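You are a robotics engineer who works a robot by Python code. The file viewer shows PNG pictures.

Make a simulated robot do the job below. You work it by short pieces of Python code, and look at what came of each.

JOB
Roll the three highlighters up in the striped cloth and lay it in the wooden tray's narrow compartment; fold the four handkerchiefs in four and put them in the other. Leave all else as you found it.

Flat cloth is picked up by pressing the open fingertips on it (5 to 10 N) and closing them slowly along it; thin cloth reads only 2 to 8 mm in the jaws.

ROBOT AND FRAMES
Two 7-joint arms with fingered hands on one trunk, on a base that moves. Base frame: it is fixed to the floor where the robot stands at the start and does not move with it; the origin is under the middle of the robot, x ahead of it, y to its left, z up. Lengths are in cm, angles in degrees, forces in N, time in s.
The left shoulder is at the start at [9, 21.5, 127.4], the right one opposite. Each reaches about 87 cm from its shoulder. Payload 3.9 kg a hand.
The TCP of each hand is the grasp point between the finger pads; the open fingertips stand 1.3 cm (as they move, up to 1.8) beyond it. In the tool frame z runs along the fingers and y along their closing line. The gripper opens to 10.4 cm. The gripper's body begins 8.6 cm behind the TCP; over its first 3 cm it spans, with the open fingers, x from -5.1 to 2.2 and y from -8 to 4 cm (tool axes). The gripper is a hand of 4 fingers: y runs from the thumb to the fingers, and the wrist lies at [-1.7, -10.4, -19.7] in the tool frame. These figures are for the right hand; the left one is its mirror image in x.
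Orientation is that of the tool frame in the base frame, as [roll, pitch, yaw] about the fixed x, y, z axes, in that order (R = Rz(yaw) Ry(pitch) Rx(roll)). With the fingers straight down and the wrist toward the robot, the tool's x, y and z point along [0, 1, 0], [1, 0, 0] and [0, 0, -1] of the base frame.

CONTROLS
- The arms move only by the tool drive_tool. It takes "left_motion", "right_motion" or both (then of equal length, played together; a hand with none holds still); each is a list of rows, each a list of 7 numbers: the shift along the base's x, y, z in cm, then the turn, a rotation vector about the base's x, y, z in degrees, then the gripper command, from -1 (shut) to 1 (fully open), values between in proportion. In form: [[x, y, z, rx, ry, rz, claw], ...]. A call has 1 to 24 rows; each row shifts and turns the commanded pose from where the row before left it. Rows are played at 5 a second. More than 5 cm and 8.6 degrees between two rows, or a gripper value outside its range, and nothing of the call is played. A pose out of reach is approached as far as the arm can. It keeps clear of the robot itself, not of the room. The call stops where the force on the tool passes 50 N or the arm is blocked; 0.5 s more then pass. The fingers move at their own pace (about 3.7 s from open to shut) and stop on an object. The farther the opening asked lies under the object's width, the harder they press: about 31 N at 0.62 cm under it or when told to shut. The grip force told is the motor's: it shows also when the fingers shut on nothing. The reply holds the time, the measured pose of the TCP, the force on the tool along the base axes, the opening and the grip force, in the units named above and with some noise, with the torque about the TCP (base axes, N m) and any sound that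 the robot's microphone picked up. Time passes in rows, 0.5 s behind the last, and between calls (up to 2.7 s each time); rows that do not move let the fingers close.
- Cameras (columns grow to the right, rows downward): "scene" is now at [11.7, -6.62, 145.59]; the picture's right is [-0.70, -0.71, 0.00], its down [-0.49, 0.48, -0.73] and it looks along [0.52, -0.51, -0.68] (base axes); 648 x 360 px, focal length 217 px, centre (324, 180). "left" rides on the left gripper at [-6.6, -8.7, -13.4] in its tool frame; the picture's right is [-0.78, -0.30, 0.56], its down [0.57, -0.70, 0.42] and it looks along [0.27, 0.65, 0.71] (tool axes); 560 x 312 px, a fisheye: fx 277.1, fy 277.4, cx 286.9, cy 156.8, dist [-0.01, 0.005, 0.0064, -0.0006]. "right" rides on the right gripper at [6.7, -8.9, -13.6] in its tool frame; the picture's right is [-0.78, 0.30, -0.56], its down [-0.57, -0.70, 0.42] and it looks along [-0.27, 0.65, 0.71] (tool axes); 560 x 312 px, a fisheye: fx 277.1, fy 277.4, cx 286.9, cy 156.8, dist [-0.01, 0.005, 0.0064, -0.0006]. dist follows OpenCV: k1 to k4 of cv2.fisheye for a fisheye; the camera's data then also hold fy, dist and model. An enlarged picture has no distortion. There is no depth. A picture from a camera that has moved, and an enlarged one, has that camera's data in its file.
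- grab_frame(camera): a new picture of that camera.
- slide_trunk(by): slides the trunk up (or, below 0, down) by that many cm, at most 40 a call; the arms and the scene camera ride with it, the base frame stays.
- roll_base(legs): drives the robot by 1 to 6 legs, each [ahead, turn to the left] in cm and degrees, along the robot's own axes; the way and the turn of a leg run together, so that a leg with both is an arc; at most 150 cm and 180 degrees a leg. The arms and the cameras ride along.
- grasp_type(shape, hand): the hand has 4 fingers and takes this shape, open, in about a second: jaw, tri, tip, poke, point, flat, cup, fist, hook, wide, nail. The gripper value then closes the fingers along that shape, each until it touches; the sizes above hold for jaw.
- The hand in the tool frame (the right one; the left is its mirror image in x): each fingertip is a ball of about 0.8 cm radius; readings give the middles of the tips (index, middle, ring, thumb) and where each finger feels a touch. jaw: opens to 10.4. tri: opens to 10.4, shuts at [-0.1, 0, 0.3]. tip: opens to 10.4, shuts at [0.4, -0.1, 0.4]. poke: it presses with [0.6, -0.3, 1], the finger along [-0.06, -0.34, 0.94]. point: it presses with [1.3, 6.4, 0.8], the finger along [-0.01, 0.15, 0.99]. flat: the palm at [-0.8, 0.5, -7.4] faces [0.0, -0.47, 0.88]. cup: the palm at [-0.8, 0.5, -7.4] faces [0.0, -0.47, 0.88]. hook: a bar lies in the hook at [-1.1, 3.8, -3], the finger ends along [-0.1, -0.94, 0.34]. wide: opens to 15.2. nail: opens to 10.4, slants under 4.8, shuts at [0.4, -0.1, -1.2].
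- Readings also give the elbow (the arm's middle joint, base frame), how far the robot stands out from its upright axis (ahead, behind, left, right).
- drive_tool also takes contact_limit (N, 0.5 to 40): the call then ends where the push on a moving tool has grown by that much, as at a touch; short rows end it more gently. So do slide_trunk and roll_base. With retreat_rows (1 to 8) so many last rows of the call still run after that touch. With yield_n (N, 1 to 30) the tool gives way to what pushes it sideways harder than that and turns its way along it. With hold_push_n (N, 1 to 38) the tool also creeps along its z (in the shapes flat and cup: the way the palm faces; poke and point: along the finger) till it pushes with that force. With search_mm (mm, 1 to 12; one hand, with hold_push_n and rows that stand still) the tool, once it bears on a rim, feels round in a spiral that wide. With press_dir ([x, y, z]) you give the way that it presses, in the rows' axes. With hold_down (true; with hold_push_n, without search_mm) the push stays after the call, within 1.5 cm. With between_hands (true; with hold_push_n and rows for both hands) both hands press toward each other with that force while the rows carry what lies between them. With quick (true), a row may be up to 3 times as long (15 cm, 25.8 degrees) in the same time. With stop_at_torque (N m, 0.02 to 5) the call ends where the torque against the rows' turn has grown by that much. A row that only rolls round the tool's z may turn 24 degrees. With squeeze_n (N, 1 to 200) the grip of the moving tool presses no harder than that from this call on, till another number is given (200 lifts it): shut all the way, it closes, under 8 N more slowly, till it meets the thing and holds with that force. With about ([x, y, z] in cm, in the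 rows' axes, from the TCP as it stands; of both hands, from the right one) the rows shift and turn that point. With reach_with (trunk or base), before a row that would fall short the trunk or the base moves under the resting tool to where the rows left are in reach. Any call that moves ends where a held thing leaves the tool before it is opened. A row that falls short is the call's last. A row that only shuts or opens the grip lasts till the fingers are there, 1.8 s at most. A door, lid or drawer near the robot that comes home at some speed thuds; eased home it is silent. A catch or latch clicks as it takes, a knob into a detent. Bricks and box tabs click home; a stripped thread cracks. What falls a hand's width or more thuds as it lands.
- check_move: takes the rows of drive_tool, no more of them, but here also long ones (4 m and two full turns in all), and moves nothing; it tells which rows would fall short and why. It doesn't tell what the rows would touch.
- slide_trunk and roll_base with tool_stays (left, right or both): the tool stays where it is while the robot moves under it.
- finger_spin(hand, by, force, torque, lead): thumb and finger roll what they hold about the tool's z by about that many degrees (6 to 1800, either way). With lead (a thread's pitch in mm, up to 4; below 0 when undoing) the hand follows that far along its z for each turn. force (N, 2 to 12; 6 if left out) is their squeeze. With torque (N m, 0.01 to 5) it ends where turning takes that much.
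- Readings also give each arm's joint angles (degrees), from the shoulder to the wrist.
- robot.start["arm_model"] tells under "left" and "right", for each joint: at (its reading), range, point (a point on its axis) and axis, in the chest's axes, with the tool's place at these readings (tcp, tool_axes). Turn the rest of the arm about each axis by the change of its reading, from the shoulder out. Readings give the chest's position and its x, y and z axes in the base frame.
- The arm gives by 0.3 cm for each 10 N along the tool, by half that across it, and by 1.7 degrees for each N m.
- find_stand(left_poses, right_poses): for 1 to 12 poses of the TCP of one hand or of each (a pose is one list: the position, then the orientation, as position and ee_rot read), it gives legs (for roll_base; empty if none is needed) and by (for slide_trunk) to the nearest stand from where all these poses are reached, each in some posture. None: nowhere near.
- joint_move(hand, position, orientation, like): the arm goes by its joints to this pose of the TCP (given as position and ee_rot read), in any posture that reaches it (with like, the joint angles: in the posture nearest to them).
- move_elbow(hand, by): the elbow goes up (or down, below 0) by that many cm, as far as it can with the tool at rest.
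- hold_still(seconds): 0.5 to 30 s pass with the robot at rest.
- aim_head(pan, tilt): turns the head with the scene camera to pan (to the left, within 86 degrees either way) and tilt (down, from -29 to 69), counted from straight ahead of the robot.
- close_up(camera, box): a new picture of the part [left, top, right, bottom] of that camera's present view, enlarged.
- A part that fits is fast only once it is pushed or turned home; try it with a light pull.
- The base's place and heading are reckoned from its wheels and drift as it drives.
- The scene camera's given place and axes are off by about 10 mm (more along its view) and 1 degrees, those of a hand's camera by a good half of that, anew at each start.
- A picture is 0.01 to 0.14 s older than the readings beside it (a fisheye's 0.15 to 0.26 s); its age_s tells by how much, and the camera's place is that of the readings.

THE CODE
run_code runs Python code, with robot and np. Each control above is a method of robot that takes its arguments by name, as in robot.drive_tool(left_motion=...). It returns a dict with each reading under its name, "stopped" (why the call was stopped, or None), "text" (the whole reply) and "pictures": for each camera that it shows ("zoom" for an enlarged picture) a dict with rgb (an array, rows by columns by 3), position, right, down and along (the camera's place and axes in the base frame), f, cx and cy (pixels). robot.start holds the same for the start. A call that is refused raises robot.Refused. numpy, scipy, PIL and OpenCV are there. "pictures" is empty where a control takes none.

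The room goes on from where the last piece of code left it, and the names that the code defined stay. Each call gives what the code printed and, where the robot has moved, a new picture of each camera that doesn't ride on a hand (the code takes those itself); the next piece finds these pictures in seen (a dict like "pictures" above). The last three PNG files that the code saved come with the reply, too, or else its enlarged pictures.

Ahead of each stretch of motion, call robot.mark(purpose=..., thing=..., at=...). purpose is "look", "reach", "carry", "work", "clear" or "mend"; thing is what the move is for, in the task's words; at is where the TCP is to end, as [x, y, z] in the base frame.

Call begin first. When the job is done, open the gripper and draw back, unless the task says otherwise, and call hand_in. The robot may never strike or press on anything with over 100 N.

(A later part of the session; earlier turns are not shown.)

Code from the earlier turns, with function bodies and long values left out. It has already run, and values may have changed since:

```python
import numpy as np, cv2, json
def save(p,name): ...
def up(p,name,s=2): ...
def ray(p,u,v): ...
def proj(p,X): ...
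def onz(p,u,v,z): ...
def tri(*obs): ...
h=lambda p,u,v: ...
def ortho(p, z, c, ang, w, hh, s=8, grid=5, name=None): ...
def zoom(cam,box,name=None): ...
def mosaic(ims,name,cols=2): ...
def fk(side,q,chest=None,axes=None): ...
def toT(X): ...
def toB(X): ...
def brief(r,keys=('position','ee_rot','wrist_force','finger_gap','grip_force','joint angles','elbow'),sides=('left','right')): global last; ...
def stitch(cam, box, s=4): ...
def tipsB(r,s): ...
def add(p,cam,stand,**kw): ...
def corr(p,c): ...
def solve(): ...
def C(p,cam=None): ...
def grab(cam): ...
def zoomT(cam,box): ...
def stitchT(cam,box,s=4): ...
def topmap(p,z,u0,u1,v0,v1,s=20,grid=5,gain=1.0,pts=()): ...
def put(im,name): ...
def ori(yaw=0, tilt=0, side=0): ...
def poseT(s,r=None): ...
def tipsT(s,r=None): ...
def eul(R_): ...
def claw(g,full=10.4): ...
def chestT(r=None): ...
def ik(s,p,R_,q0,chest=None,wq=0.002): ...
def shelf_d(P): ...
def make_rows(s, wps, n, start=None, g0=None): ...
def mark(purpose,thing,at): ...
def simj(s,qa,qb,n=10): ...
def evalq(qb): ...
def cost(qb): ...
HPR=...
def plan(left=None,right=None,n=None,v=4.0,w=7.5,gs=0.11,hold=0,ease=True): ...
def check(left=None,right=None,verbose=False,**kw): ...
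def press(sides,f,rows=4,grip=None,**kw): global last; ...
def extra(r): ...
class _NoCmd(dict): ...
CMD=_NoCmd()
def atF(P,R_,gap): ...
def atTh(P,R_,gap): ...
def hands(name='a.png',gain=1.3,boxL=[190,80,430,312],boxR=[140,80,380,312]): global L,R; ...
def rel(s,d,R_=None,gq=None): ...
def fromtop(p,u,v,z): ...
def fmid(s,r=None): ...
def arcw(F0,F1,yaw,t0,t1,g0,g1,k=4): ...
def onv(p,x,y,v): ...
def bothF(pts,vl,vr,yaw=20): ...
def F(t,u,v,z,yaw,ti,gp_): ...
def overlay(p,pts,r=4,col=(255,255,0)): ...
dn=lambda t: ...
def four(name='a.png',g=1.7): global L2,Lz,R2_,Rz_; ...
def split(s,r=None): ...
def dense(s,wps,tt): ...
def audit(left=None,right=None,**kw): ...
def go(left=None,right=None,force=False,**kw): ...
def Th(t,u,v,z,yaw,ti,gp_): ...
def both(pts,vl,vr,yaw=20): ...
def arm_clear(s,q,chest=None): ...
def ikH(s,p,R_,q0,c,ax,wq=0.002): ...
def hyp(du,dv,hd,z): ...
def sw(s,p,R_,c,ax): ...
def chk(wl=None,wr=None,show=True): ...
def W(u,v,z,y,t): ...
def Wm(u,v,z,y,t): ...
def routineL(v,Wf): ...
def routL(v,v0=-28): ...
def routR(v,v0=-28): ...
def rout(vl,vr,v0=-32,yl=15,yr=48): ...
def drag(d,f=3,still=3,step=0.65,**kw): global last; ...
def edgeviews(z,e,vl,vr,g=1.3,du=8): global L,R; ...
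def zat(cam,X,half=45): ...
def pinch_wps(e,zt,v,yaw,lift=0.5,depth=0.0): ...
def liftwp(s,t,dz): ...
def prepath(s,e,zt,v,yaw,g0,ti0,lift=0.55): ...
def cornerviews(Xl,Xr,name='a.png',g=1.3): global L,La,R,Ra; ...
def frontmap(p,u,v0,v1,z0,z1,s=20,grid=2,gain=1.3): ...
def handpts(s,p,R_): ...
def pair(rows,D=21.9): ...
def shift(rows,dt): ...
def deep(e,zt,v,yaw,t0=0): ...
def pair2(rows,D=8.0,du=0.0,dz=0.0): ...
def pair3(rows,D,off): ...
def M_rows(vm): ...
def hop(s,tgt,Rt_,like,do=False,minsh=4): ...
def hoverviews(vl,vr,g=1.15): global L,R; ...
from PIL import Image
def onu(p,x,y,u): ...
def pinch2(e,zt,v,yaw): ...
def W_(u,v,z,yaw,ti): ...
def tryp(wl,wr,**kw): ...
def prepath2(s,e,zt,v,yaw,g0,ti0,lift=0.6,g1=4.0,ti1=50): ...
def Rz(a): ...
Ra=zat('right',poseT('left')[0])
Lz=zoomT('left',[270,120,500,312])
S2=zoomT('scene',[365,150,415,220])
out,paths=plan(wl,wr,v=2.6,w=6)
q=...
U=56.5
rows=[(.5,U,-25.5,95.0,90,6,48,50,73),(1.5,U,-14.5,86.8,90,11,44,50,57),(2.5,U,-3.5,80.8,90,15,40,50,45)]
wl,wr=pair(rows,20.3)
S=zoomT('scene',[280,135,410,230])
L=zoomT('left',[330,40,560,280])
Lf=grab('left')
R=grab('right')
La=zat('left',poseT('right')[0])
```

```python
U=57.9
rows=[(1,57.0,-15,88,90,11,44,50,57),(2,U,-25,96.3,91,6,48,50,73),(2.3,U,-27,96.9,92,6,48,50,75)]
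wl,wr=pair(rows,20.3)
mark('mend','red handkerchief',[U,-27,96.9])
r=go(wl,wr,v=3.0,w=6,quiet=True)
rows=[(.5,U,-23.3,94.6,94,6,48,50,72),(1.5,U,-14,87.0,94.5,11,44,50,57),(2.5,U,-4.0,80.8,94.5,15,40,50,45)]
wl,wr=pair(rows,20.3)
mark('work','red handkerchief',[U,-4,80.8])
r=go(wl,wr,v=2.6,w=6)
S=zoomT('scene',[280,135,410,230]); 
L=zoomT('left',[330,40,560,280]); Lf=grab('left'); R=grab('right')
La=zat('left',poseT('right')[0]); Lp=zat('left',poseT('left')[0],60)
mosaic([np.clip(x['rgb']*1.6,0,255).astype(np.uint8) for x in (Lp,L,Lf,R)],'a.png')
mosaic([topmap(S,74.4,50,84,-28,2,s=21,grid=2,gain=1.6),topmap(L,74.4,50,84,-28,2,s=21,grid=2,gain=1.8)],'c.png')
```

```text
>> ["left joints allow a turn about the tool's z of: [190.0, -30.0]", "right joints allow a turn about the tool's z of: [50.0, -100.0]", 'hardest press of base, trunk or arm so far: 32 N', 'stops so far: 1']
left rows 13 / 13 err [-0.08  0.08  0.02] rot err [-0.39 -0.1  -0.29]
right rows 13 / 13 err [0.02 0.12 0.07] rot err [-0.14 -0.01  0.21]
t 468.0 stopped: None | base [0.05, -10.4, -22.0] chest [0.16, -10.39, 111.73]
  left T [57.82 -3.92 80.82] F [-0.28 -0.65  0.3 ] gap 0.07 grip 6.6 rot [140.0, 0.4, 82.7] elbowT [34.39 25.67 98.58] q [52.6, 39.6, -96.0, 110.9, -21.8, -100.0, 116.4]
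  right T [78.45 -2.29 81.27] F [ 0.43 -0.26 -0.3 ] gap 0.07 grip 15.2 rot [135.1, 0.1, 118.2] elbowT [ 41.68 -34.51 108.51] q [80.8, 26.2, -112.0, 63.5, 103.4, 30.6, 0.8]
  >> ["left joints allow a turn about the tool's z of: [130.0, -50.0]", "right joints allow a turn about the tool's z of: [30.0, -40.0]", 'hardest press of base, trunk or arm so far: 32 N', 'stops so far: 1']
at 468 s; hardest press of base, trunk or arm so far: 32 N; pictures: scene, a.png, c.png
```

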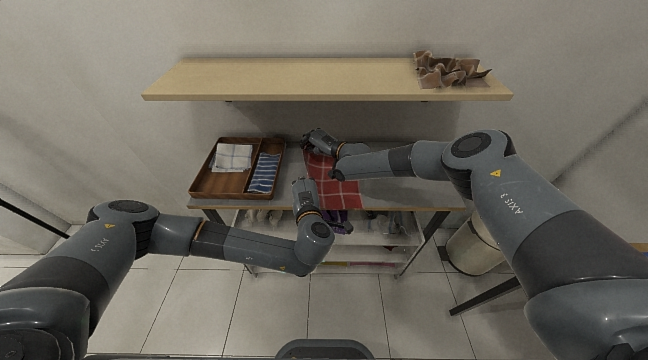

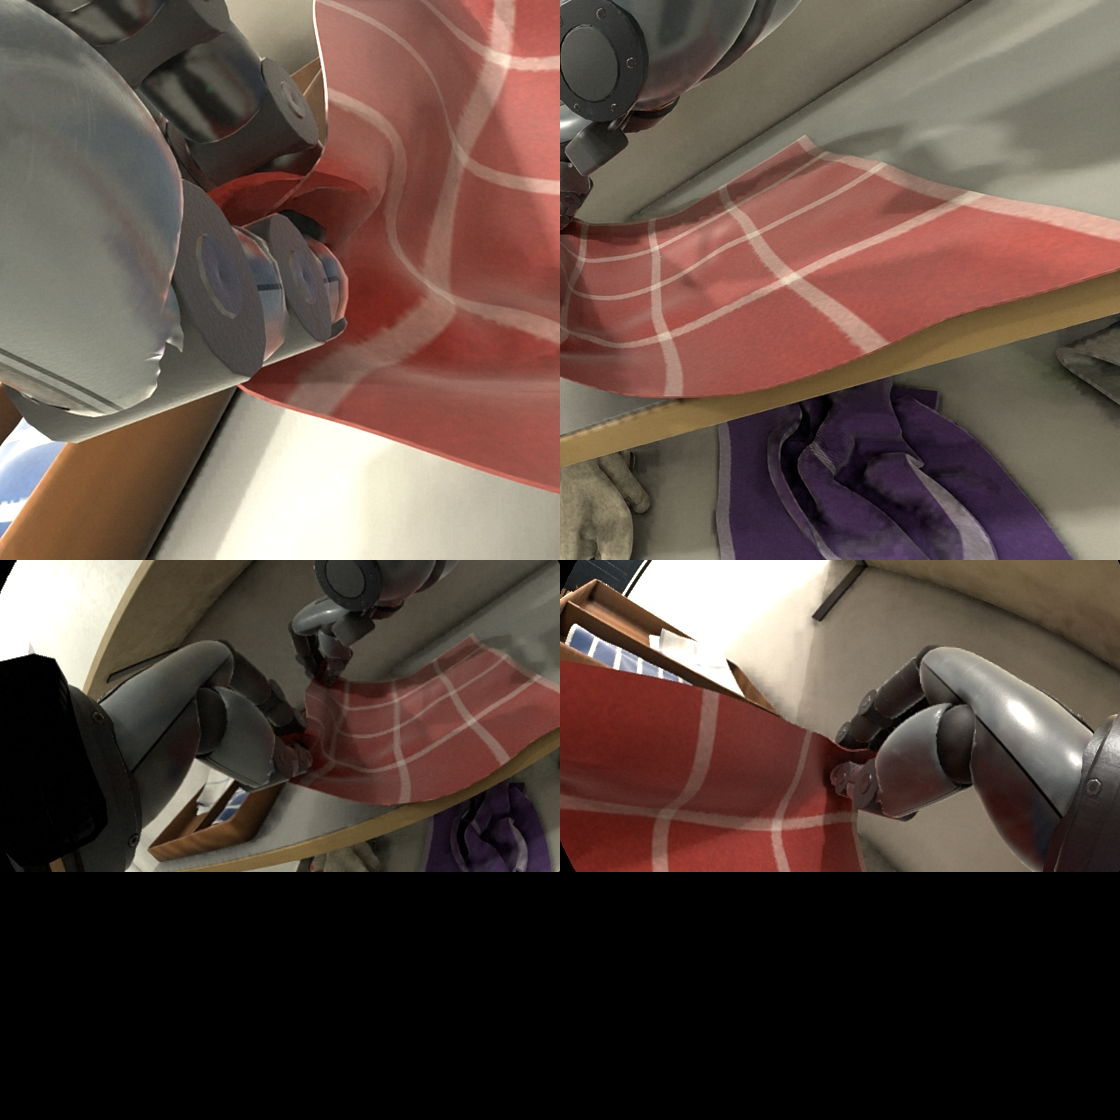

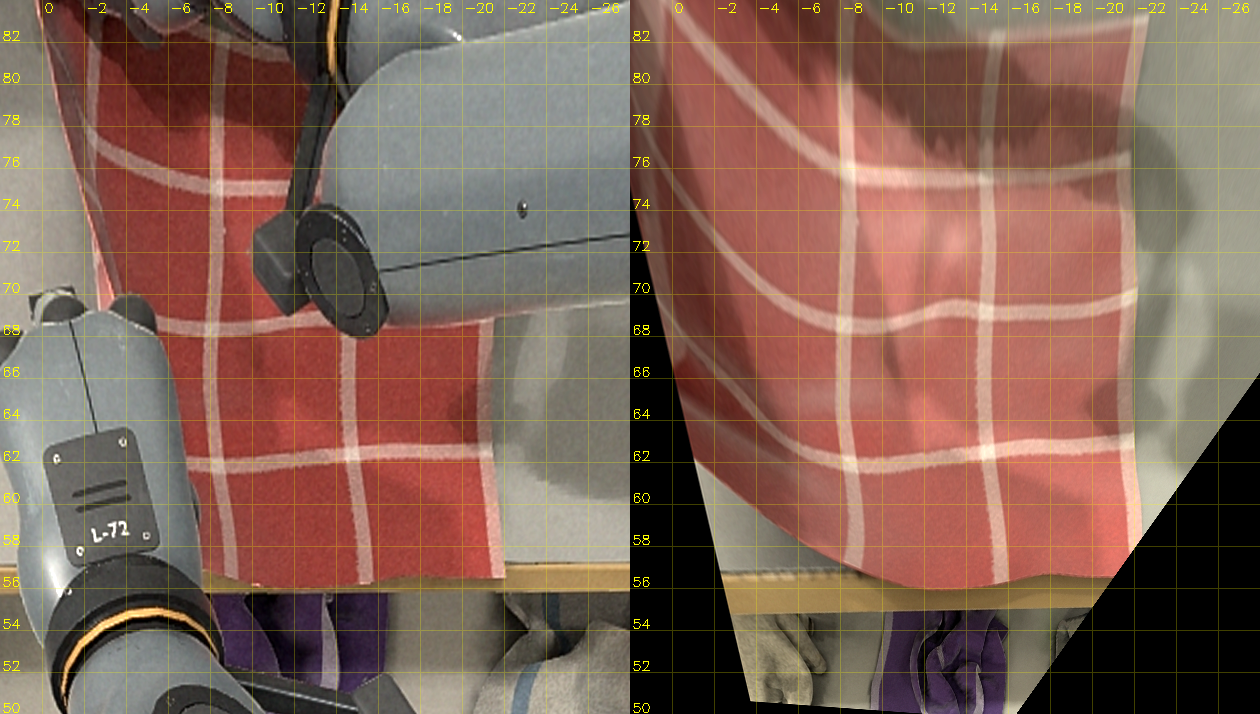

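```python
U=56.85
rows=[(1,57.3,-15,88,93,11,44,50,57),(2,U,-25,96.3,92,6,48,50,73),(2.3,U,-27,96.9,92,6,48,50,75)]
wl,wr=pair(rows,20.3)
mark('mend','red handkerchief',[U,-27,96.9])
r=go(wl,wr,v=3.0,w=6,quiet=True)
rows=[(.5,U,-23.3,94.6,93,6,48,50,72),(1.5,U,-14,87.0,93.5,11,44,50,57),(2.5,U,-4.0,80.8,93.5,15,40,50,45)]
wl,wr=pair(rows,20.3)
mark('work','red handkerchief',[U,-4,80.8])
r=go(wl,wr,v=2.6,w=6)
S=zoomT('scene',[280,135,410,230]); 
L=zoomT('left',[330,40,560,280]); Lf=grab('left'); R=grab('right')
La=zat('left',poseT('right')[0]); Lp=zat('left',poseT('left')[0],60)
mosaic([np.clip(x['rgb']*1.6,0,255).astype(np.uint8) for x in (Lp,La)],'a.png')
mosaic([topmap(S,74.4,50,84,-28,2,s=21,grid=2,gain=1.6),topmap(L,74.4,50,84,-28,2,s=21,grid=2,gain=1.8)],'c.png')
```

```text
>> ["left joints allow a turn about the tool's z of: [190.0, -30.0]", "right joints allow a turn about the tool's z of: [50.0, -360.0]", 'hardest press of base, trunk or arm so far: 32 N', 'stops so far: 1']
left rows 13 / 13 err [-0.03  0.04  0.04] rot err [-0.03  0.1   0.01]
right rows 13 / 13 err [0.   0.1  0.07] rot err [-0.08  0.06 -0.09]
t 474.5 stopped: None | base [0.05, -10.4, -22.0] chest [0.16, -10.41, 111.75]
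  left T [56.82 -3.96 80.84] F [ 0.21 -0.24  0.6 ] gap 0.04 grip 6.4 rot [140.1, 0.0, 83.0] elbowT [34.29 25.61 98.49] q [52.5, 39.4, -96.7, 112.2, -21.9, -101.8, 116.3]
  right T [77.42 -2.66 81.27] F [ 0.52  0.32 -0.2 ] gap 0.07 grip 14.7 rot [135.1, 0.0, 117.9] elbowT [ 41.61 -35.72 109.  ] q [81.0, 28.7, -110.9, 68.1, 106.6, 30.5, -4.0]
  >> ["left joints allow a turn about the tool's z of: [130.0, -60.0]", "right joints allow a turn about the tool's z of: [30.0, -50.0]", 'hardest press of base, trunk or arm so far: 32 N', 'stops so far: 1']
at 475 s; hardest press of base, trunk or arm so far: 32 N; pictures: scene, a.png, c.png
```

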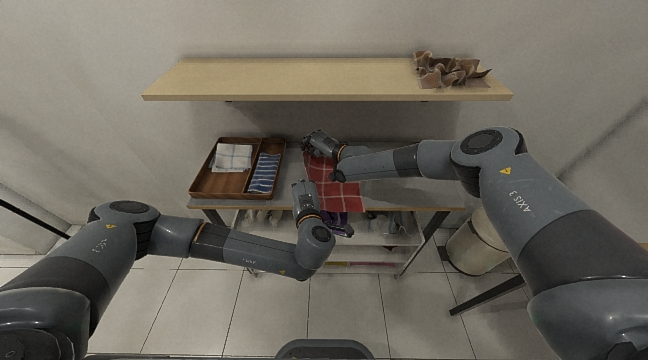

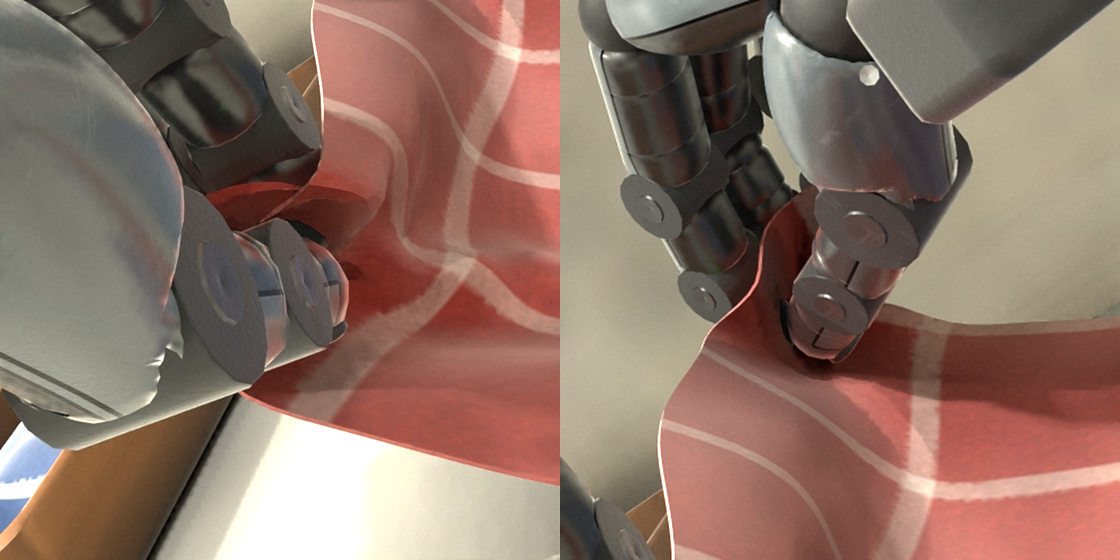

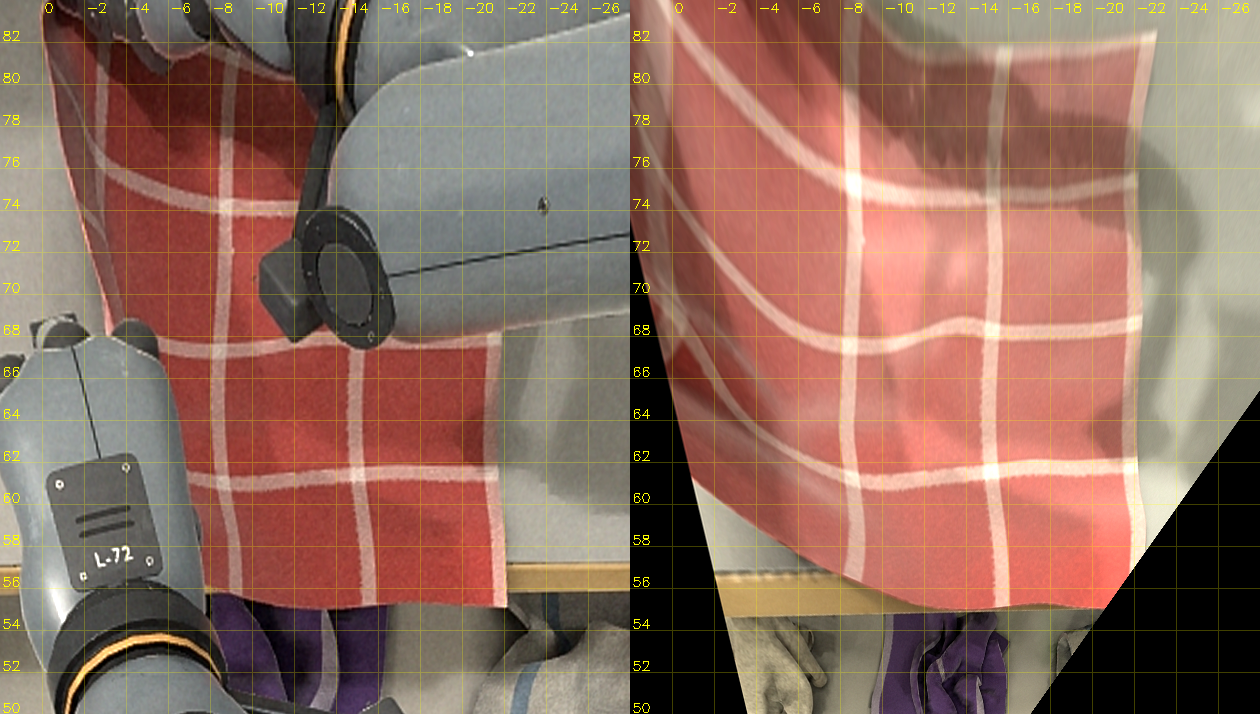

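```python
wl=[(1,[57.0,-9.3,81.8],ori(15,37),None),(2,[57.15,-14.0,80.0],ori(15,32),None),(3,[57.2,-17.5,76.9],ori(15,27),None)]
wr=[(1,[77.7,-8.8,82.1],ori(52,40),None),(2,[77.9,-13.8,80.3],ori(55,33),None),(3,[78.0,-17.5,77.1],ori(58,27),None)]
mark('work','red handkerchief',[57.2,-17.5,77])
r=go(wl,wr,v=2.0,w=5)
S=zoomT('scene',[290,135,420,230]); 
L=zoomT('left',[200,60,420,300]); R=grab('right')
La=zat('left',poseT('right')[0],60)
mosaic([np.clip(x['rgb']*1.6,0,255).astype(np.uint8) for x in (La,L,R)],'a.png')
mosaic([topmap(S,74.5,50,84,-28,-2,s=22,grid=2,gain=1.6),topmap(L,74.5,50,84,-28,-2,s=22,grid=2,gain=1.8)],'c.png')
```

```text
left rows 10 / 10 err [-0.03 -0.05 -0.01] rot err [ 0.17 -0.26  0.01]
right rows 10 / 10 err [-0.04 -0.04  0.01] rot err [0.5  0.04 0.1 ]
t 477.1 stopped: None | base [0.05, -10.4, -22.0] chest [0.15, -10.39, 111.74]
  left T [ 57.17 -17.55  76.89] F [-0.35 -0.47  0.4 ] gap 0.04 grip 7.2 rot [152.7, -0.1, 83.0] elbowT [35.67 13.45 95.01] q [53.8, 14.2, -90.5, 91.3, -7.3, -99.6, 111.8]
  right T [ 77.96 -17.54  77.11] F [ 0.37  0.15 -0.4 ] gap 0.04 grip 15.4 rot [152.6, -0.3, 126.1] elbowT [ 40.78 -39.29 109.12] q [80.5, 34.7, -129.1, 54.2, 60.6, 37.4, 46.1]
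  >> ["left joints allow a turn about the tool's z of: [190.0, -40.0]", "right joints allow a turn about the tool's z of: [20.0, -10.0]", 'hardest press of base, trunk or arm so far: 32 N', 'stops so far: 1']
at 477 s; hardest press of base, trunk or arm so far: 32 N; pictures: scene, a.png, c.png
```

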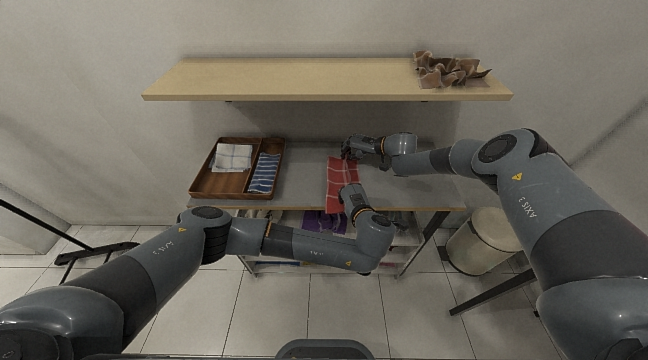

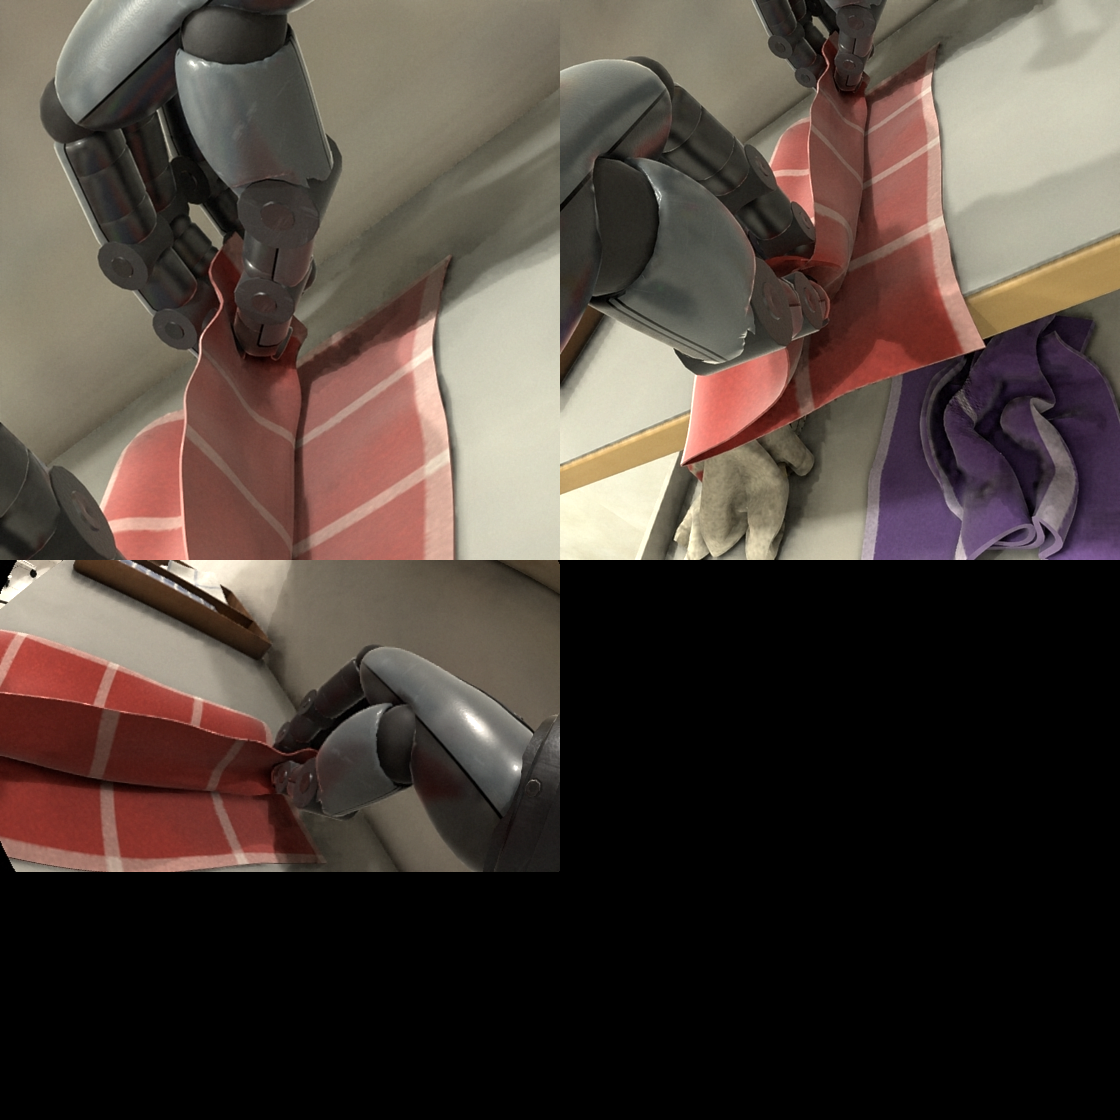

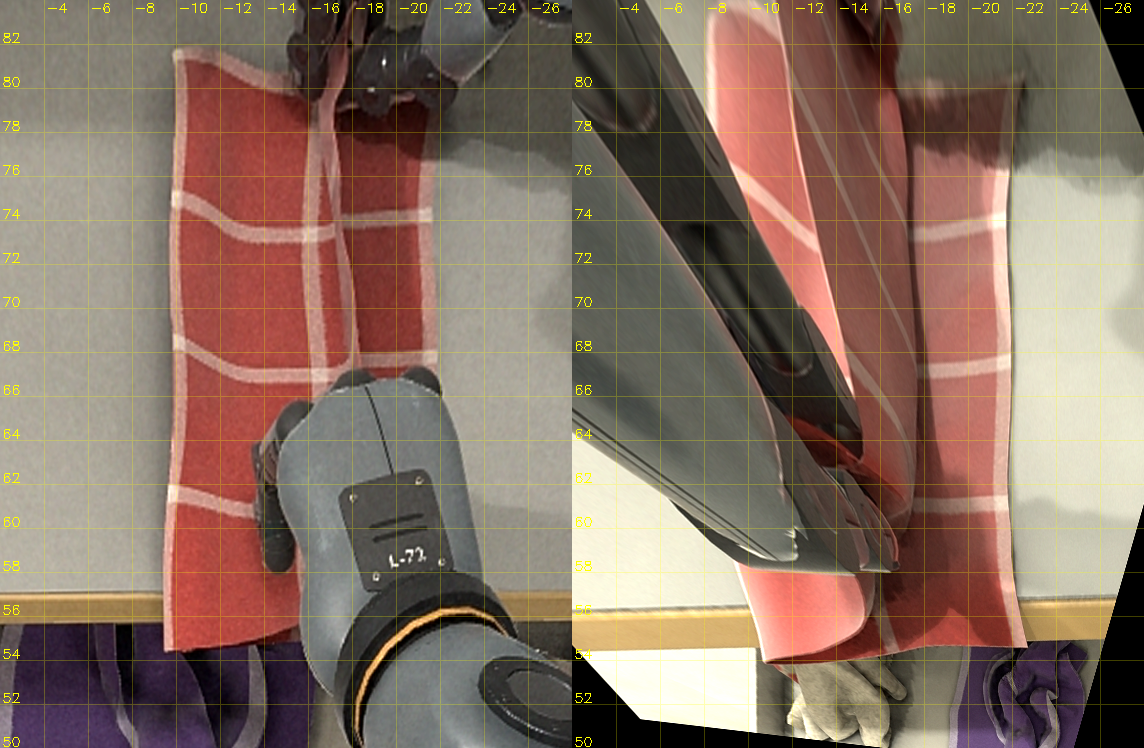

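```python
mark('clear','red handkerchief',[55.5,-21,82])
wl=[(.6,[57.6,-17.8,76.9],ori(15,27),None),(1.6,[57.6,-18.3,77.0],ori(15,27),claw(1.9)),(2.6,[57.4,-20.0,78.3],ori(15,27),claw(3.2)),(3.6,[55.8,-21.5,82],ori(8,30),claw(3.6))]
wr=[(.6,[78.4,-17.8,77.1],ori(58,27),None),(1.6,[78.4,-18.3,77.2],ori(58,27),claw(1.9)),(2.6,[78.3,-20.3,78.5],ori(58,27),claw(3.2)),(3.6,[76.5,-25,82.0],ori(54,30),claw(3.6))]
r=go(wl,wr,v=1.8,w=5,gs=0.1)
S=zoomT('scene',[290,135,420,230]); 
L=zoomT('left',[190,40,430,300]); R=grab('right')
mosaic([np.clip(x['rgb']*1.4,0,255).astype(np.uint8) for x in (L,R)],'a.png')
mosaic([topmap(S,74.5,50,84,-28,-2,s=22,grid=2,gain=1.6),topmap(L,74.5,50,84,-28,-2,s=22,grid=2,gain=1.8)],'c.png')
```

```text
left rows 11 / 11 err [-0.03 -0.04 -0.04] rot err [-0.16  0.38  0.11]
right rows 11 / 11 err [ 0.05 -0.02  0.01] rot err [-0.14 -0.02 -0.29]
t 480.0 stopped: None | base [0.05, -10.4, -22.0] chest [0.16, -10.4, 111.74]
  left T [ 55.77 -21.54  81.96] F [-0.54 -0.    0.1 ] gap 3.29 grip 0.1 rot [150.4, 0.1, 76.1] elbowT [36.86 12.1  96.68] q [58.0, 12.7, -89.7, 96.1, -7.6, -100.6, 107.1]
  right T [ 76.55 -25.02  82.01] F [ 0.69  0.17 -0.4 ] gap 3.37 grip 0.0 rot [150.1, 0.1, 121.7] elbowT [ 37.76 -46.76 113.11] q [82.3, 52.9, -122.0, 70.9, 56.1, 33.6, 42.0]
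  >> ["left joints allow a turn about the tool's z of: [120.0, -40.0]", "right joints allow a turn about the tool's z of: [20.0, -40.0]", 'hardest press of base, trunk or arm so far: 32 N', 'stops so far: 1']
at 480 s; hardest press of base, trunk or arm so far: 32 N; pictures: scene, a.png, c.png
```

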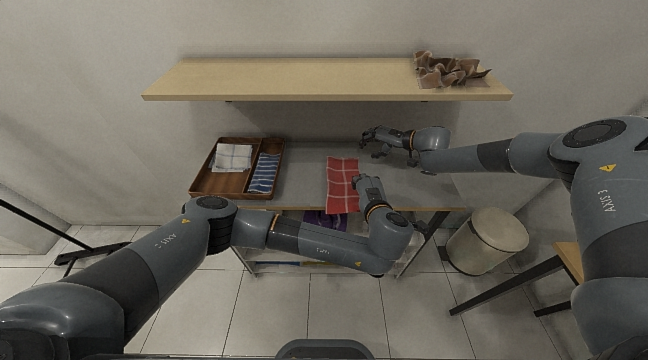

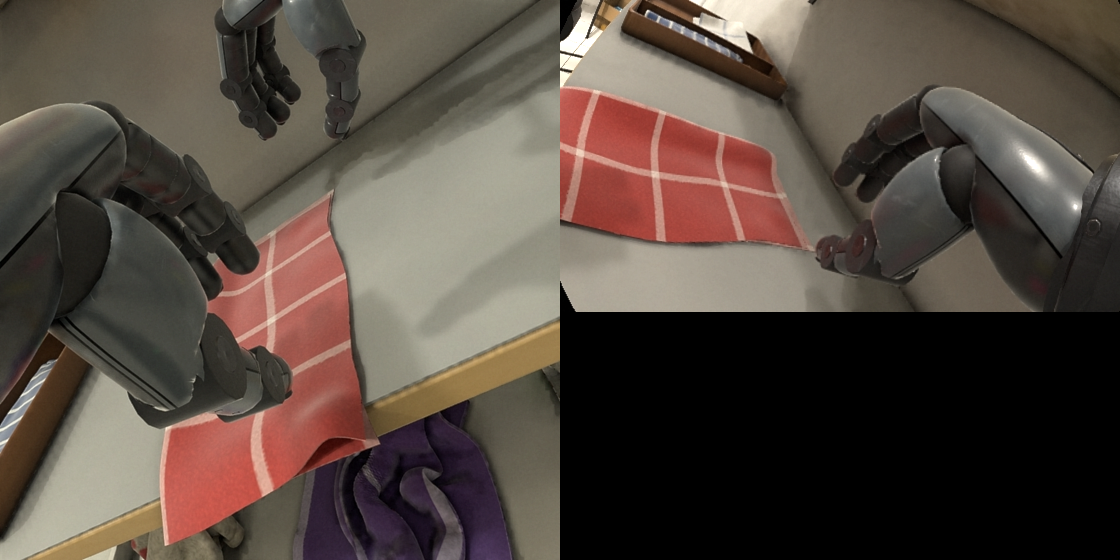

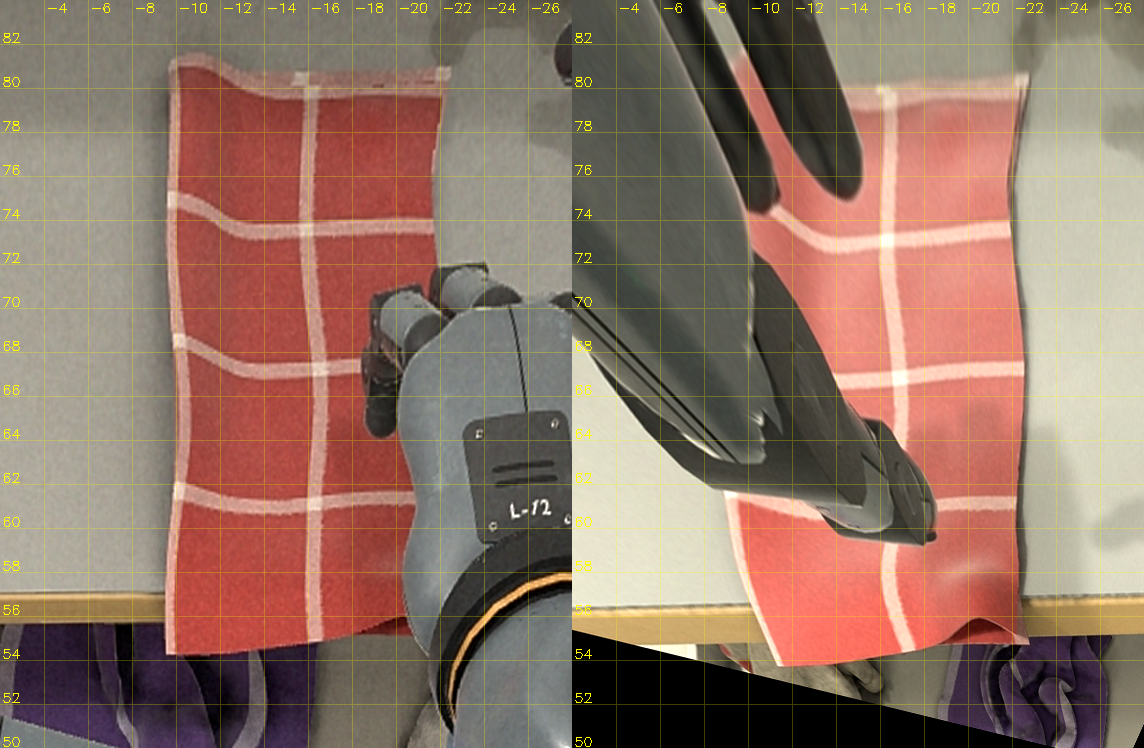

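```python
mark('reach','red handkerchief',[55.5,-12,74])
wl=[(1,[53.5,-14,81],ori(-12,42),claw(4.4)),Th(2.2,52.4,-10.9,74.0,-28,53,5.2),Th(3,52.8,-11.1,71.0,-28,53,5.2),Th(3.5,54.2,-11.5,70.8,-28,53,5.2)]
wr=[(1,[65,-27,82.5],ori(42,40),claw(4.0)),Th(2.2,53.0,-22.3,75.5,28,50,4.6),Th(3,53.0,-21.4,71.7,28,50,4.6),Th(3.5,54.5,-20.9,71.5,28,50,4.6)]
tryp(wl,wr,v=3.0,w=6)
r=go(wl,wr,v=3.0,w=6)
print(tipsT('left').round(2).tolist(),tipsT('right').round(2).tolist())
Xl=np.array([55.5,-11.5,73.8]); Xr=np.array([55.5,-21,74.3])
cornerviews(Xl,Xr)
```

```text
OK
left rows 12 / 12 err [0.05 0.03 0.01] rot err [-0.    0.    0.01]
right rows 12 / 12 err [-0.    0.06 -0.02] rot err [-0.18  0.13  0.11]
t 482.9 stopped: None | base [0.05, -10.4, -22.0] chest [0.15, -10.42, 111.81]
  left T [ 55.88 -12.34  73.73] F [-0.95 -0.06  0.4 ] gap 5.07 grip 0.1 rot [127.0, 0.0, 40.0] elbowT [35.48 25.11 99.9 ] q [57.6, 38.9, -113.9, 91.5, -60.3, -68.9, 142.7]
  right T [ 56.1  -19.99  74.07] F [ 1.15  0.36 -0.4 ] gap 4.44 grip 0.0 rot [130.2, 0.1, 96.1] elbowT [ 27.66 -54.84 103.39] q [44.5, 65.5, -92.9, 119.2, 116.4, 54.0, -52.0]
  >> ["left joints allow a turn about the tool's z of: [150.0, -140.0]", "right joints allow a turn about the tool's z of: [150.0, -140.0]", 'hardest press of base, trunk or arm so far: 32 N', 'stops so far: 1']
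[[57.43, -14.32, 76.16], [58.42, -12.46, 76.14], [59.24, -10.51, 76.45], [54.24, -11.34, 70.7]] [[57.64, -18.02, 76.2], [58.57, -19.94, 76.1], [59.39, -21.87, 76.44], [54.55, -20.87, 71.5]]
at 483 s; hardest press of base, trunk or arm so far: 32 N; pictures: scene, a.png
```

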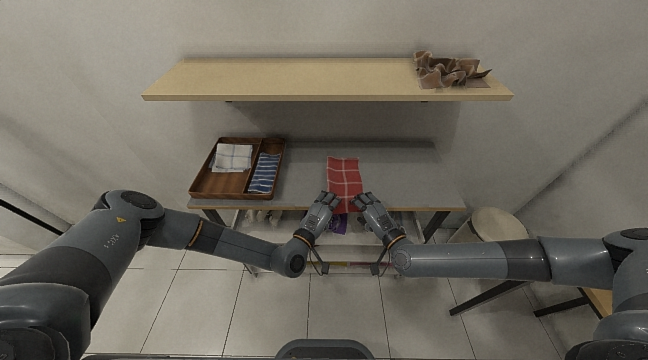

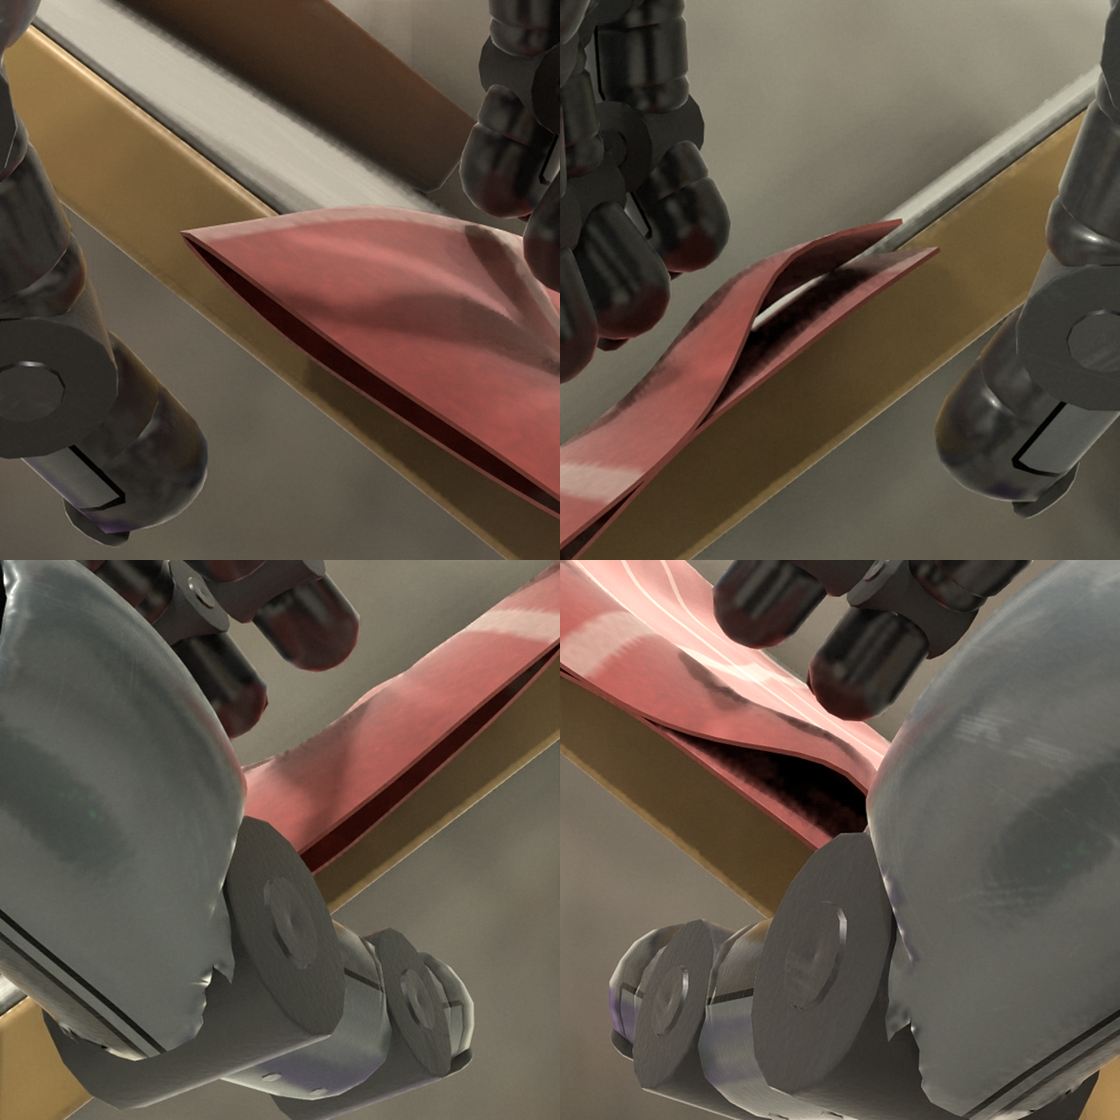

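```python
for nm,p,xy in [('fold corner',Ra,(185,233)),('lower hem L',Ra,(290,350)),('upper hem L',Ra,(300,330)),('thumbL',Ra,(150,465)),('edge',Ra,(275,215)),('lower corner',La,(378,250)),('upper corner',La,(341,220)),('lower hem R',La,(260,343)),('thumbR',La,(432,440))]:
    print(nm,[onu(p,xy[0],xy[1],u).round(2).tolist() for u in (54.3,55.0,55.6,57)])
hl,hr=pair3([(1,56.3,-16.3,81,0,-28,28,42),(2,57,-14,92,0,-27,30,42),(3,55,8,102,0,-22,37,42),(4,54.7,26.3,100,0,-18,41,42),(5,54.7,26.3,94,0,-18,41,42),(6,59.5,26.2,89,25,-18,41,42),(7,66,26.2,88,55,-18,41,42),(8,73.5,26.2,90,0,-18,41,46),(9,73.5,26.2,83,0,-18,41,44),(10,62,26.2,77,0,-18,41,42)],8.6,0)
t=chk(hl,hr)
```

```text
fold corner [[54.3, -10.5, 73.66], [55.0, -9.98, 73.54], [55.6, -9.54, 73.44], [57.0, -8.51, 73.2]]
lower hem L [[54.3, -12.52, 73.33], [55.0, -12.1, 73.2], [55.6, -11.74, 73.08], [57.0, -10.9, 72.82]]
upper hem L [[54.3, -12.47, 73.58], [55.0, -12.05, 73.46], [55.6, -11.69, 73.36], [57.0, -10.84, 73.11]]
thumbL [[54.3, -11.94, 71.29], [55.0, -11.49, 71.07], [55.6, -11.11, 70.87], [57.0, -10.21, 70.41]]
edge [[54.3, -11.33, 74.47], [55.0, -10.85, 74.39], [55.6, -10.44, 74.32], [57.0, -9.49, 74.16]]
lower corner [[54.3, -22.15, 73.96], [55.0, -22.69, 73.92], [55.6, -23.15, 73.9], [57.0, -24.22, 73.83]]
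upper corner [[54.3, -21.97, 74.57], [55.0, -22.5, 74.56], [55.6, -22.96, 74.55], [57.0, -24.02, 74.54]]
lower hem R [[54.3, -19.91, 73.87], [55.0, -20.35, 73.83], [55.6, -20.73, 73.8], [57.0, -21.62, 73.72]]
thumbR [[54.3, -21.08, 71.54], [55.0, -21.57, 71.4], [55.6, -22.0, 71.29], [57.0, -22.98, 71.02]]
right hand would fall short: row 3, 4, 5, 6, 7, 8, 9, 10 (row 3: joint 5 at its end (1 is at the shoulder); short by 19.3 cm and 5.0 degrees; another posture of the arm reaches the last pose; with reach_with the robot looks for a place from which the rows are in reach)
at 483 s; hardest press of base, trunk or arm so far: 32 N; pictures: scene
```

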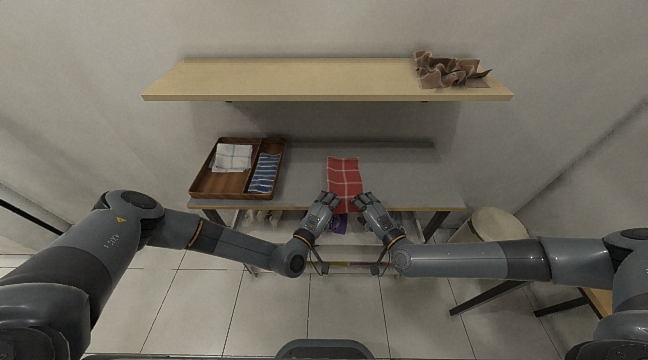

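```python
mark('reach','red handkerchief',poseT('right')[0])
r=robot.move_elbow(hand='right',by=-18); brief(r,sides=['right']); CMD.clear(); extra(r)
t=chk(hl,hr)
```

```text
t 484.8 stopped: None | base [0.05, -10.4, -22.0] chest [0.13, -10.4, 111.7]
  right T [ 56.11 -20.02  74.02] F [ 0.83  0.34 -0.2 ] gap 4.44 grip 0.0 rot [130.0, -0.1, 96.1] elbowT [  9.22 -49.77  88.9 ] q [-9.2, 40.7, -26.4, 116.6, 125.5, 5.9, -94.3]
  >> ['right hand out of reach, approached as far as the arm can: row 1', 'hardest press of base, trunk or arm so far: 32 N', 'stops so far: 1']
right hand would fall short: row 3, 4, 5, 6, 7, 8, 9, 10 (row 3: joint 5 at its end (1 is at the shoulder); short by 19.4 cm and 5.0 degrees; another posture of the arm reaches the last pose; with reach_with the robot looks for a place from which the rows are in reach)
at 485 s; hardest press of base, trunk or arm so far: 32 N; pictures: scene
```

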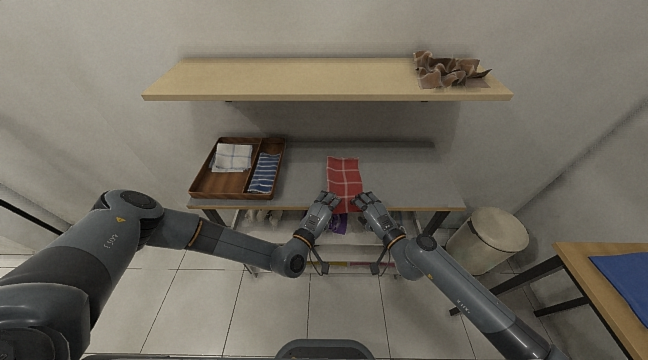

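```python
def trayrows(z1,ti,yr=41,u1=53.5):
    return [(1,56.0,-16.3,80,0,-28,28,42),(2,u1,-14,z1,0,-27,30,ti),(3,u1,8,z1,0,-22,(30+yr)/2,ti),(4,54.5,26.3,z1,0,-18,yr,ti),(6,59.5,26.2,89,25,-18,yr,ti),(7,66,26.2,88,55,-18,yr,ti),(8,73.5,26.2,90,0,-18,yr,ti+2),(9,73.5,26.2,83,0,-18,yr,ti),(10,62,26.2,77,0,-18,yr,42)]
for z1,ti,yr in [(92,42,41),(88,50,41),(92,56,41),(92,50,55),(86,42,55)]:
    wl,wr=pair3(trayrows(z1,ti,yr),8.6,0); print(z1,ti,yr); tryp(None,wr,v=3)
q0=np.array(last['right_joint angles'])
for tgt,yw,ti in [(poseT('right')[0],28,50),([52,-23,76],28,50),([50,-24,78],28,48)]:
    hop('right',tgt,ori(yw,ti),[-16,22,-25,103,-14,9,26])
    qb,e=ik('right',np.array(tgt,float),ori(yw,ti),np.array([-16,22,-25,103,-14,9,26.])); c,ax=chestT()
    print(np.array([fk('right',q0+(qb-q0)*t,c,ax)[0] for t in np.linspace(0,1,7)]).round(1).tolist())
```

```text
92 42 41
['right hand would fall short: row 5, 6, 7, 8, 9, 10, 11, 12, 13, 14, 15, 16, 17, 18, 19, 20, 21, 22, 23, 24 (row 5: joint 4, 5 at its end (1 is at the shoulder); short by 1.9 cm and 1.0 degrees; another posture of the arm reaches the last pose; with reach_with the robot looks for a place from which the rows are in reach)']
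88 50 41
['right hand would fall short: row 14, 15, 16, 17, 18, 19, 20, 21, 22, 23, 24 (row 14: the arm would meet the other arm; short by 2.1 cm and 1.0 degrees; another posture of the arm reaches the last pose; with reach_with the robot looks for a place from which the rows are in reach)']
92 56 41
['right hand would fall short: row 15, 16, 17, 18, 19, 20, 21, 22, 23, 24 (row 15: the arm would meet the other arm; short by 3.4 cm and 0.0 degrees; another posture of the arm reaches the last pose; with reach_with the robot looks for a place from which the rows are in reach)']
92 50 55
["right hand would fall short: row 21 (row 21: the arm would meet the robot's body; short by 3.6 cm and 2.0 degrees; another posture of the arm reaches the last pose; with reach_with the robot looks for a place from which the rows are in reach)"]
86 42 55
['right hand would fall short: row 9, 10, 11, 12, 13, 14, 15, 16, 17, 18, 20, 21 (row 9: joint 5 at its end (1 is at the shoulder); short by 1.5 cm and 1.0 degrees; another posture of the arm reaches the last pose; with reach_with the robot looks for a place from which the rows are in reach)', 'hand-hand 0.0']
right q [-17.  20. -26. 104. -15.   7.  25.] e 0.00 shelf 25.5 max u 58 min z 73 v -24..-20
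[[56.1, -20.0, 74.0], [57.2, -21.7, 73.1], [57.9, -23.0, 72.9], [58.2, -23.6, 73.2], [57.9, -23.3, 73.6], [57.2, -22.1, 74.0], [56.1, -20.0, 74.0]]
right q [-25.  26. -24. 113. -15.   8.  27.] e 0.00 shelf 25.5 max u 57 min z 73 v -25..-20
[[56.1, -20.0, 74.0], [56.5, -22.1, 73.3], [56.5, -23.8, 73.4], [56.1, -24.8, 74.1], [55.1, -25.0, 75.0], [53.8, -24.4, 75.7], [52.0, -23.0, 76.0]]
right q [-29.  30. -24. 120. -15.   5.  30.] e 0.00 shelf 25.1 max u 56 min z 74 v -25..-20
[[56.1, -20.0, 74.0], [55.9, -21.9, 73.7], [55.4, -23.4, 74.1], [54.6, -24.5, 75.0], [53.4, -25.0, 76.1], [51.8, -24.8, 77.2], [50.0, -24.0, 78.0]]
at 485 s; hardest press of base, trunk or arm so far: 32 N; pictures: scene
```

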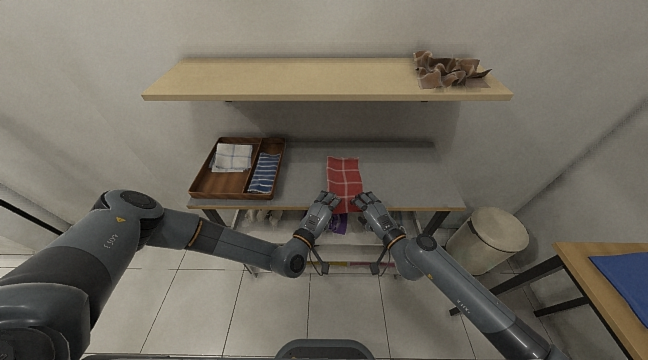

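```python
print(HPR.round(1).tolist())
def trayrows(z1,ti,yr=41,u1=53.5,tf=38):
    return [(1,56.0,-16.3,80,0,-28,28,44),(2,u1,-14,z1,0,-27,30,ti),(3,u1,8,z1,0,-22,(30+yr)/2,ti),(4,54.5,26.3,z1,0,-18,yr,ti),(6,59.5,26.2,89,25,-18,yr,ti),(7,66,26.2,88,55,-18,yr,ti),(8,73.5,26.2,90,0,-18,yr,ti),(9,73.5,26.2,83,0,-18,yr,ti-4),(10,63.5,26.2,78,0,-18,yr,tf)]
for z1,ti,yr in [(90,50,41),(92,54,41),(92,50,48),(94,56,36)]:
    wl,wr=pair3(trayrows(z1,ti,yr),8.6,0); print(z1,ti,yr); tryp(wl,wr,v=3)
Tz=zoomT('right',[20,0,300,200]); Tl=zoomT('left',[280,0,560,200])
mosaic([np.clip(x['rgb']*1.5,0,255).astype(np.uint8) for x in (Tz,Tl)],'a.png')
```

```text
[[1.2, 6.0, 0.3, 1.0], [-3.5, 6.0, 0.0, 1.0], [0.0, -6.0, 0.0, 1.0], [1.2, 5.0, -5.0, 1.5], [-3.5, 5.0, -5.0, 1.5], [1.0, 2.5, -9.0, 2.0], [-3.5, 2.5, -9.0, 2.0], [0.0, -6.0, -7.0, 2.0], [6.7, -8.9, -13.6, 2.0], [-1.7, -4.5, -12.0, 4.0], [-1.7, -10.4, -19.7, 4.3]]
90 50 41
['right hand would fall short: row 23, 24 (row 23: joint 5 at its end (1 is at the shoulder); short by 0.9 cm and 1.0 degrees; another posture of the arm reaches the last pose; with reach_with the robot looks for a place from which the rows are in reach)']
92 54 41
['right hand would fall short: row 24 (row 24: joint 5 at its end (1 is at the shoulder); short by 1.1 cm and 1.0 degrees; another posture of the arm reaches the last pose; with reach_with the robot looks for a place from which the rows are in reach)']
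92 50 48
['right hand would fall short: row 12, 13, 14, 15, 24 (row 12: joint 5 at its end (1 is at the shoulder); short by 2.1 cm and 1.0 degrees; another posture of the arm reaches the last pose; with reach_with the robot looks for a place from which the rows are in reach)']
94 56 36
["right hand would fall short: row 21 (row 21: the arm would meet the robot's body; short by 1.2 cm and 1.0 degrees; another posture of the arm reaches the last pose; with reach_with the robot looks for a place from which the rows are in reach)"]
at 485 s; hardest press of base, trunk or arm so far: 32 N; pictures: scene, a.png
```

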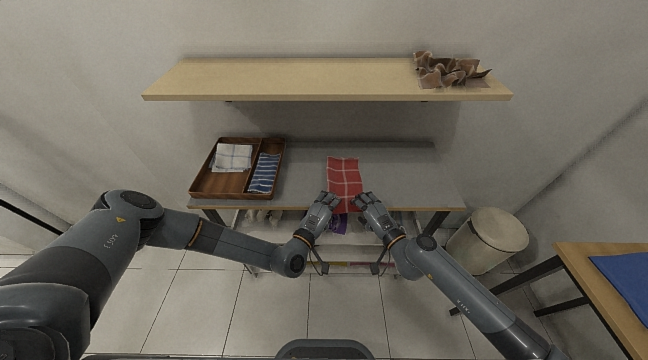

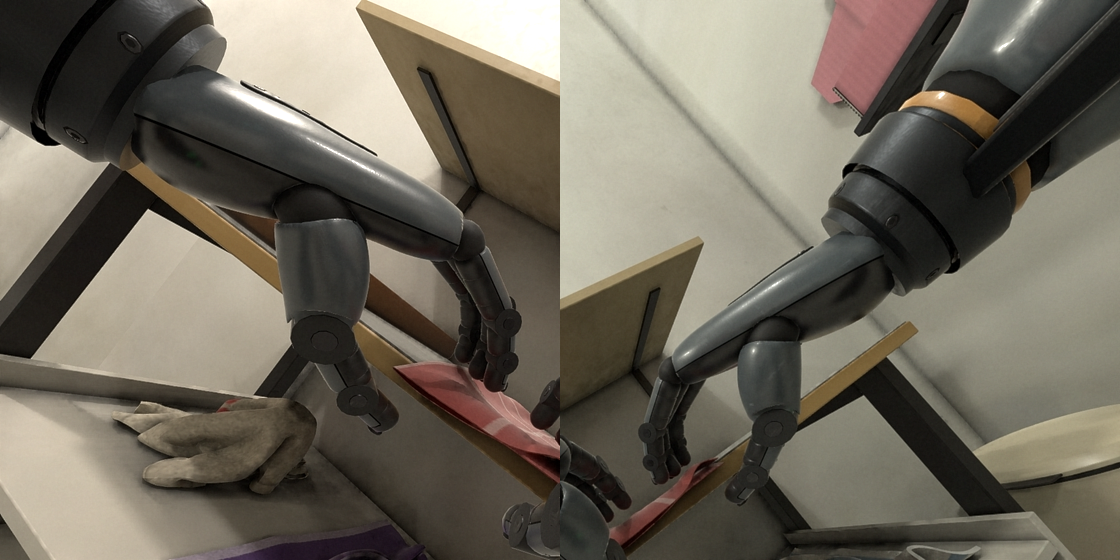

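```python
mark('mend','red handkerchief',[52,-22,76])
r=go(None,[(1,[52.5,-21.2,75.6],ori(28,50),None)],v=2.2,quiet=True)
hop('right',[52.3,-22.0,75.5],ori(28,50),[-24,25,-24,112,-15,8,27],do=True)
wl,wr=pair3(trayrows(99,42,41,55,36),8.6,0)
tryp(wl,[Th(.3,54.5,-20.9,71.5,28,50,4.6)]+wr,v=3)
```

```text
>> ["right joints allow a turn about the tool's z of: [100.0, -310.0]", 'hardest press of base, trunk or arm so far: 32 N', 'stops so far: 1']
right q [-24.  24. -25. 112. -16.   8.  26.] e 0.00 shelf 25.8 max u 55 min z 74 v -26..-21
t 489.1 stopped: None | base [0.05, -10.4, -22.0] chest [0.13, -10.39, 111.72]
  right T [ 52.33 -22.07  75.51] F [ 0.85  0.02 -0.4 ] gap 4.44 grip 0.0 rot [130.0, 0.1, 95.9] elbowT [  0.86 -42.16  86.4 ] q [-24.5, 24.2, -25.4, 112.4, -13.3, 7.7, 24.1]
  >> ['hardest press of base, trunk or arm so far: 32 N', 'stops so far: 1']
['right hand would fall short: row 21 (row 21: joint 7 at its end (1 is at the shoulder); short by 0.9 cm and 1.0 degrees; another posture of the arm reaches the last pose; with reach_with the robot looks for a place from which the rows are in reach)']
at 489 s; hardest press of base, trunk or arm so far: 32 N; pictures: scene
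```

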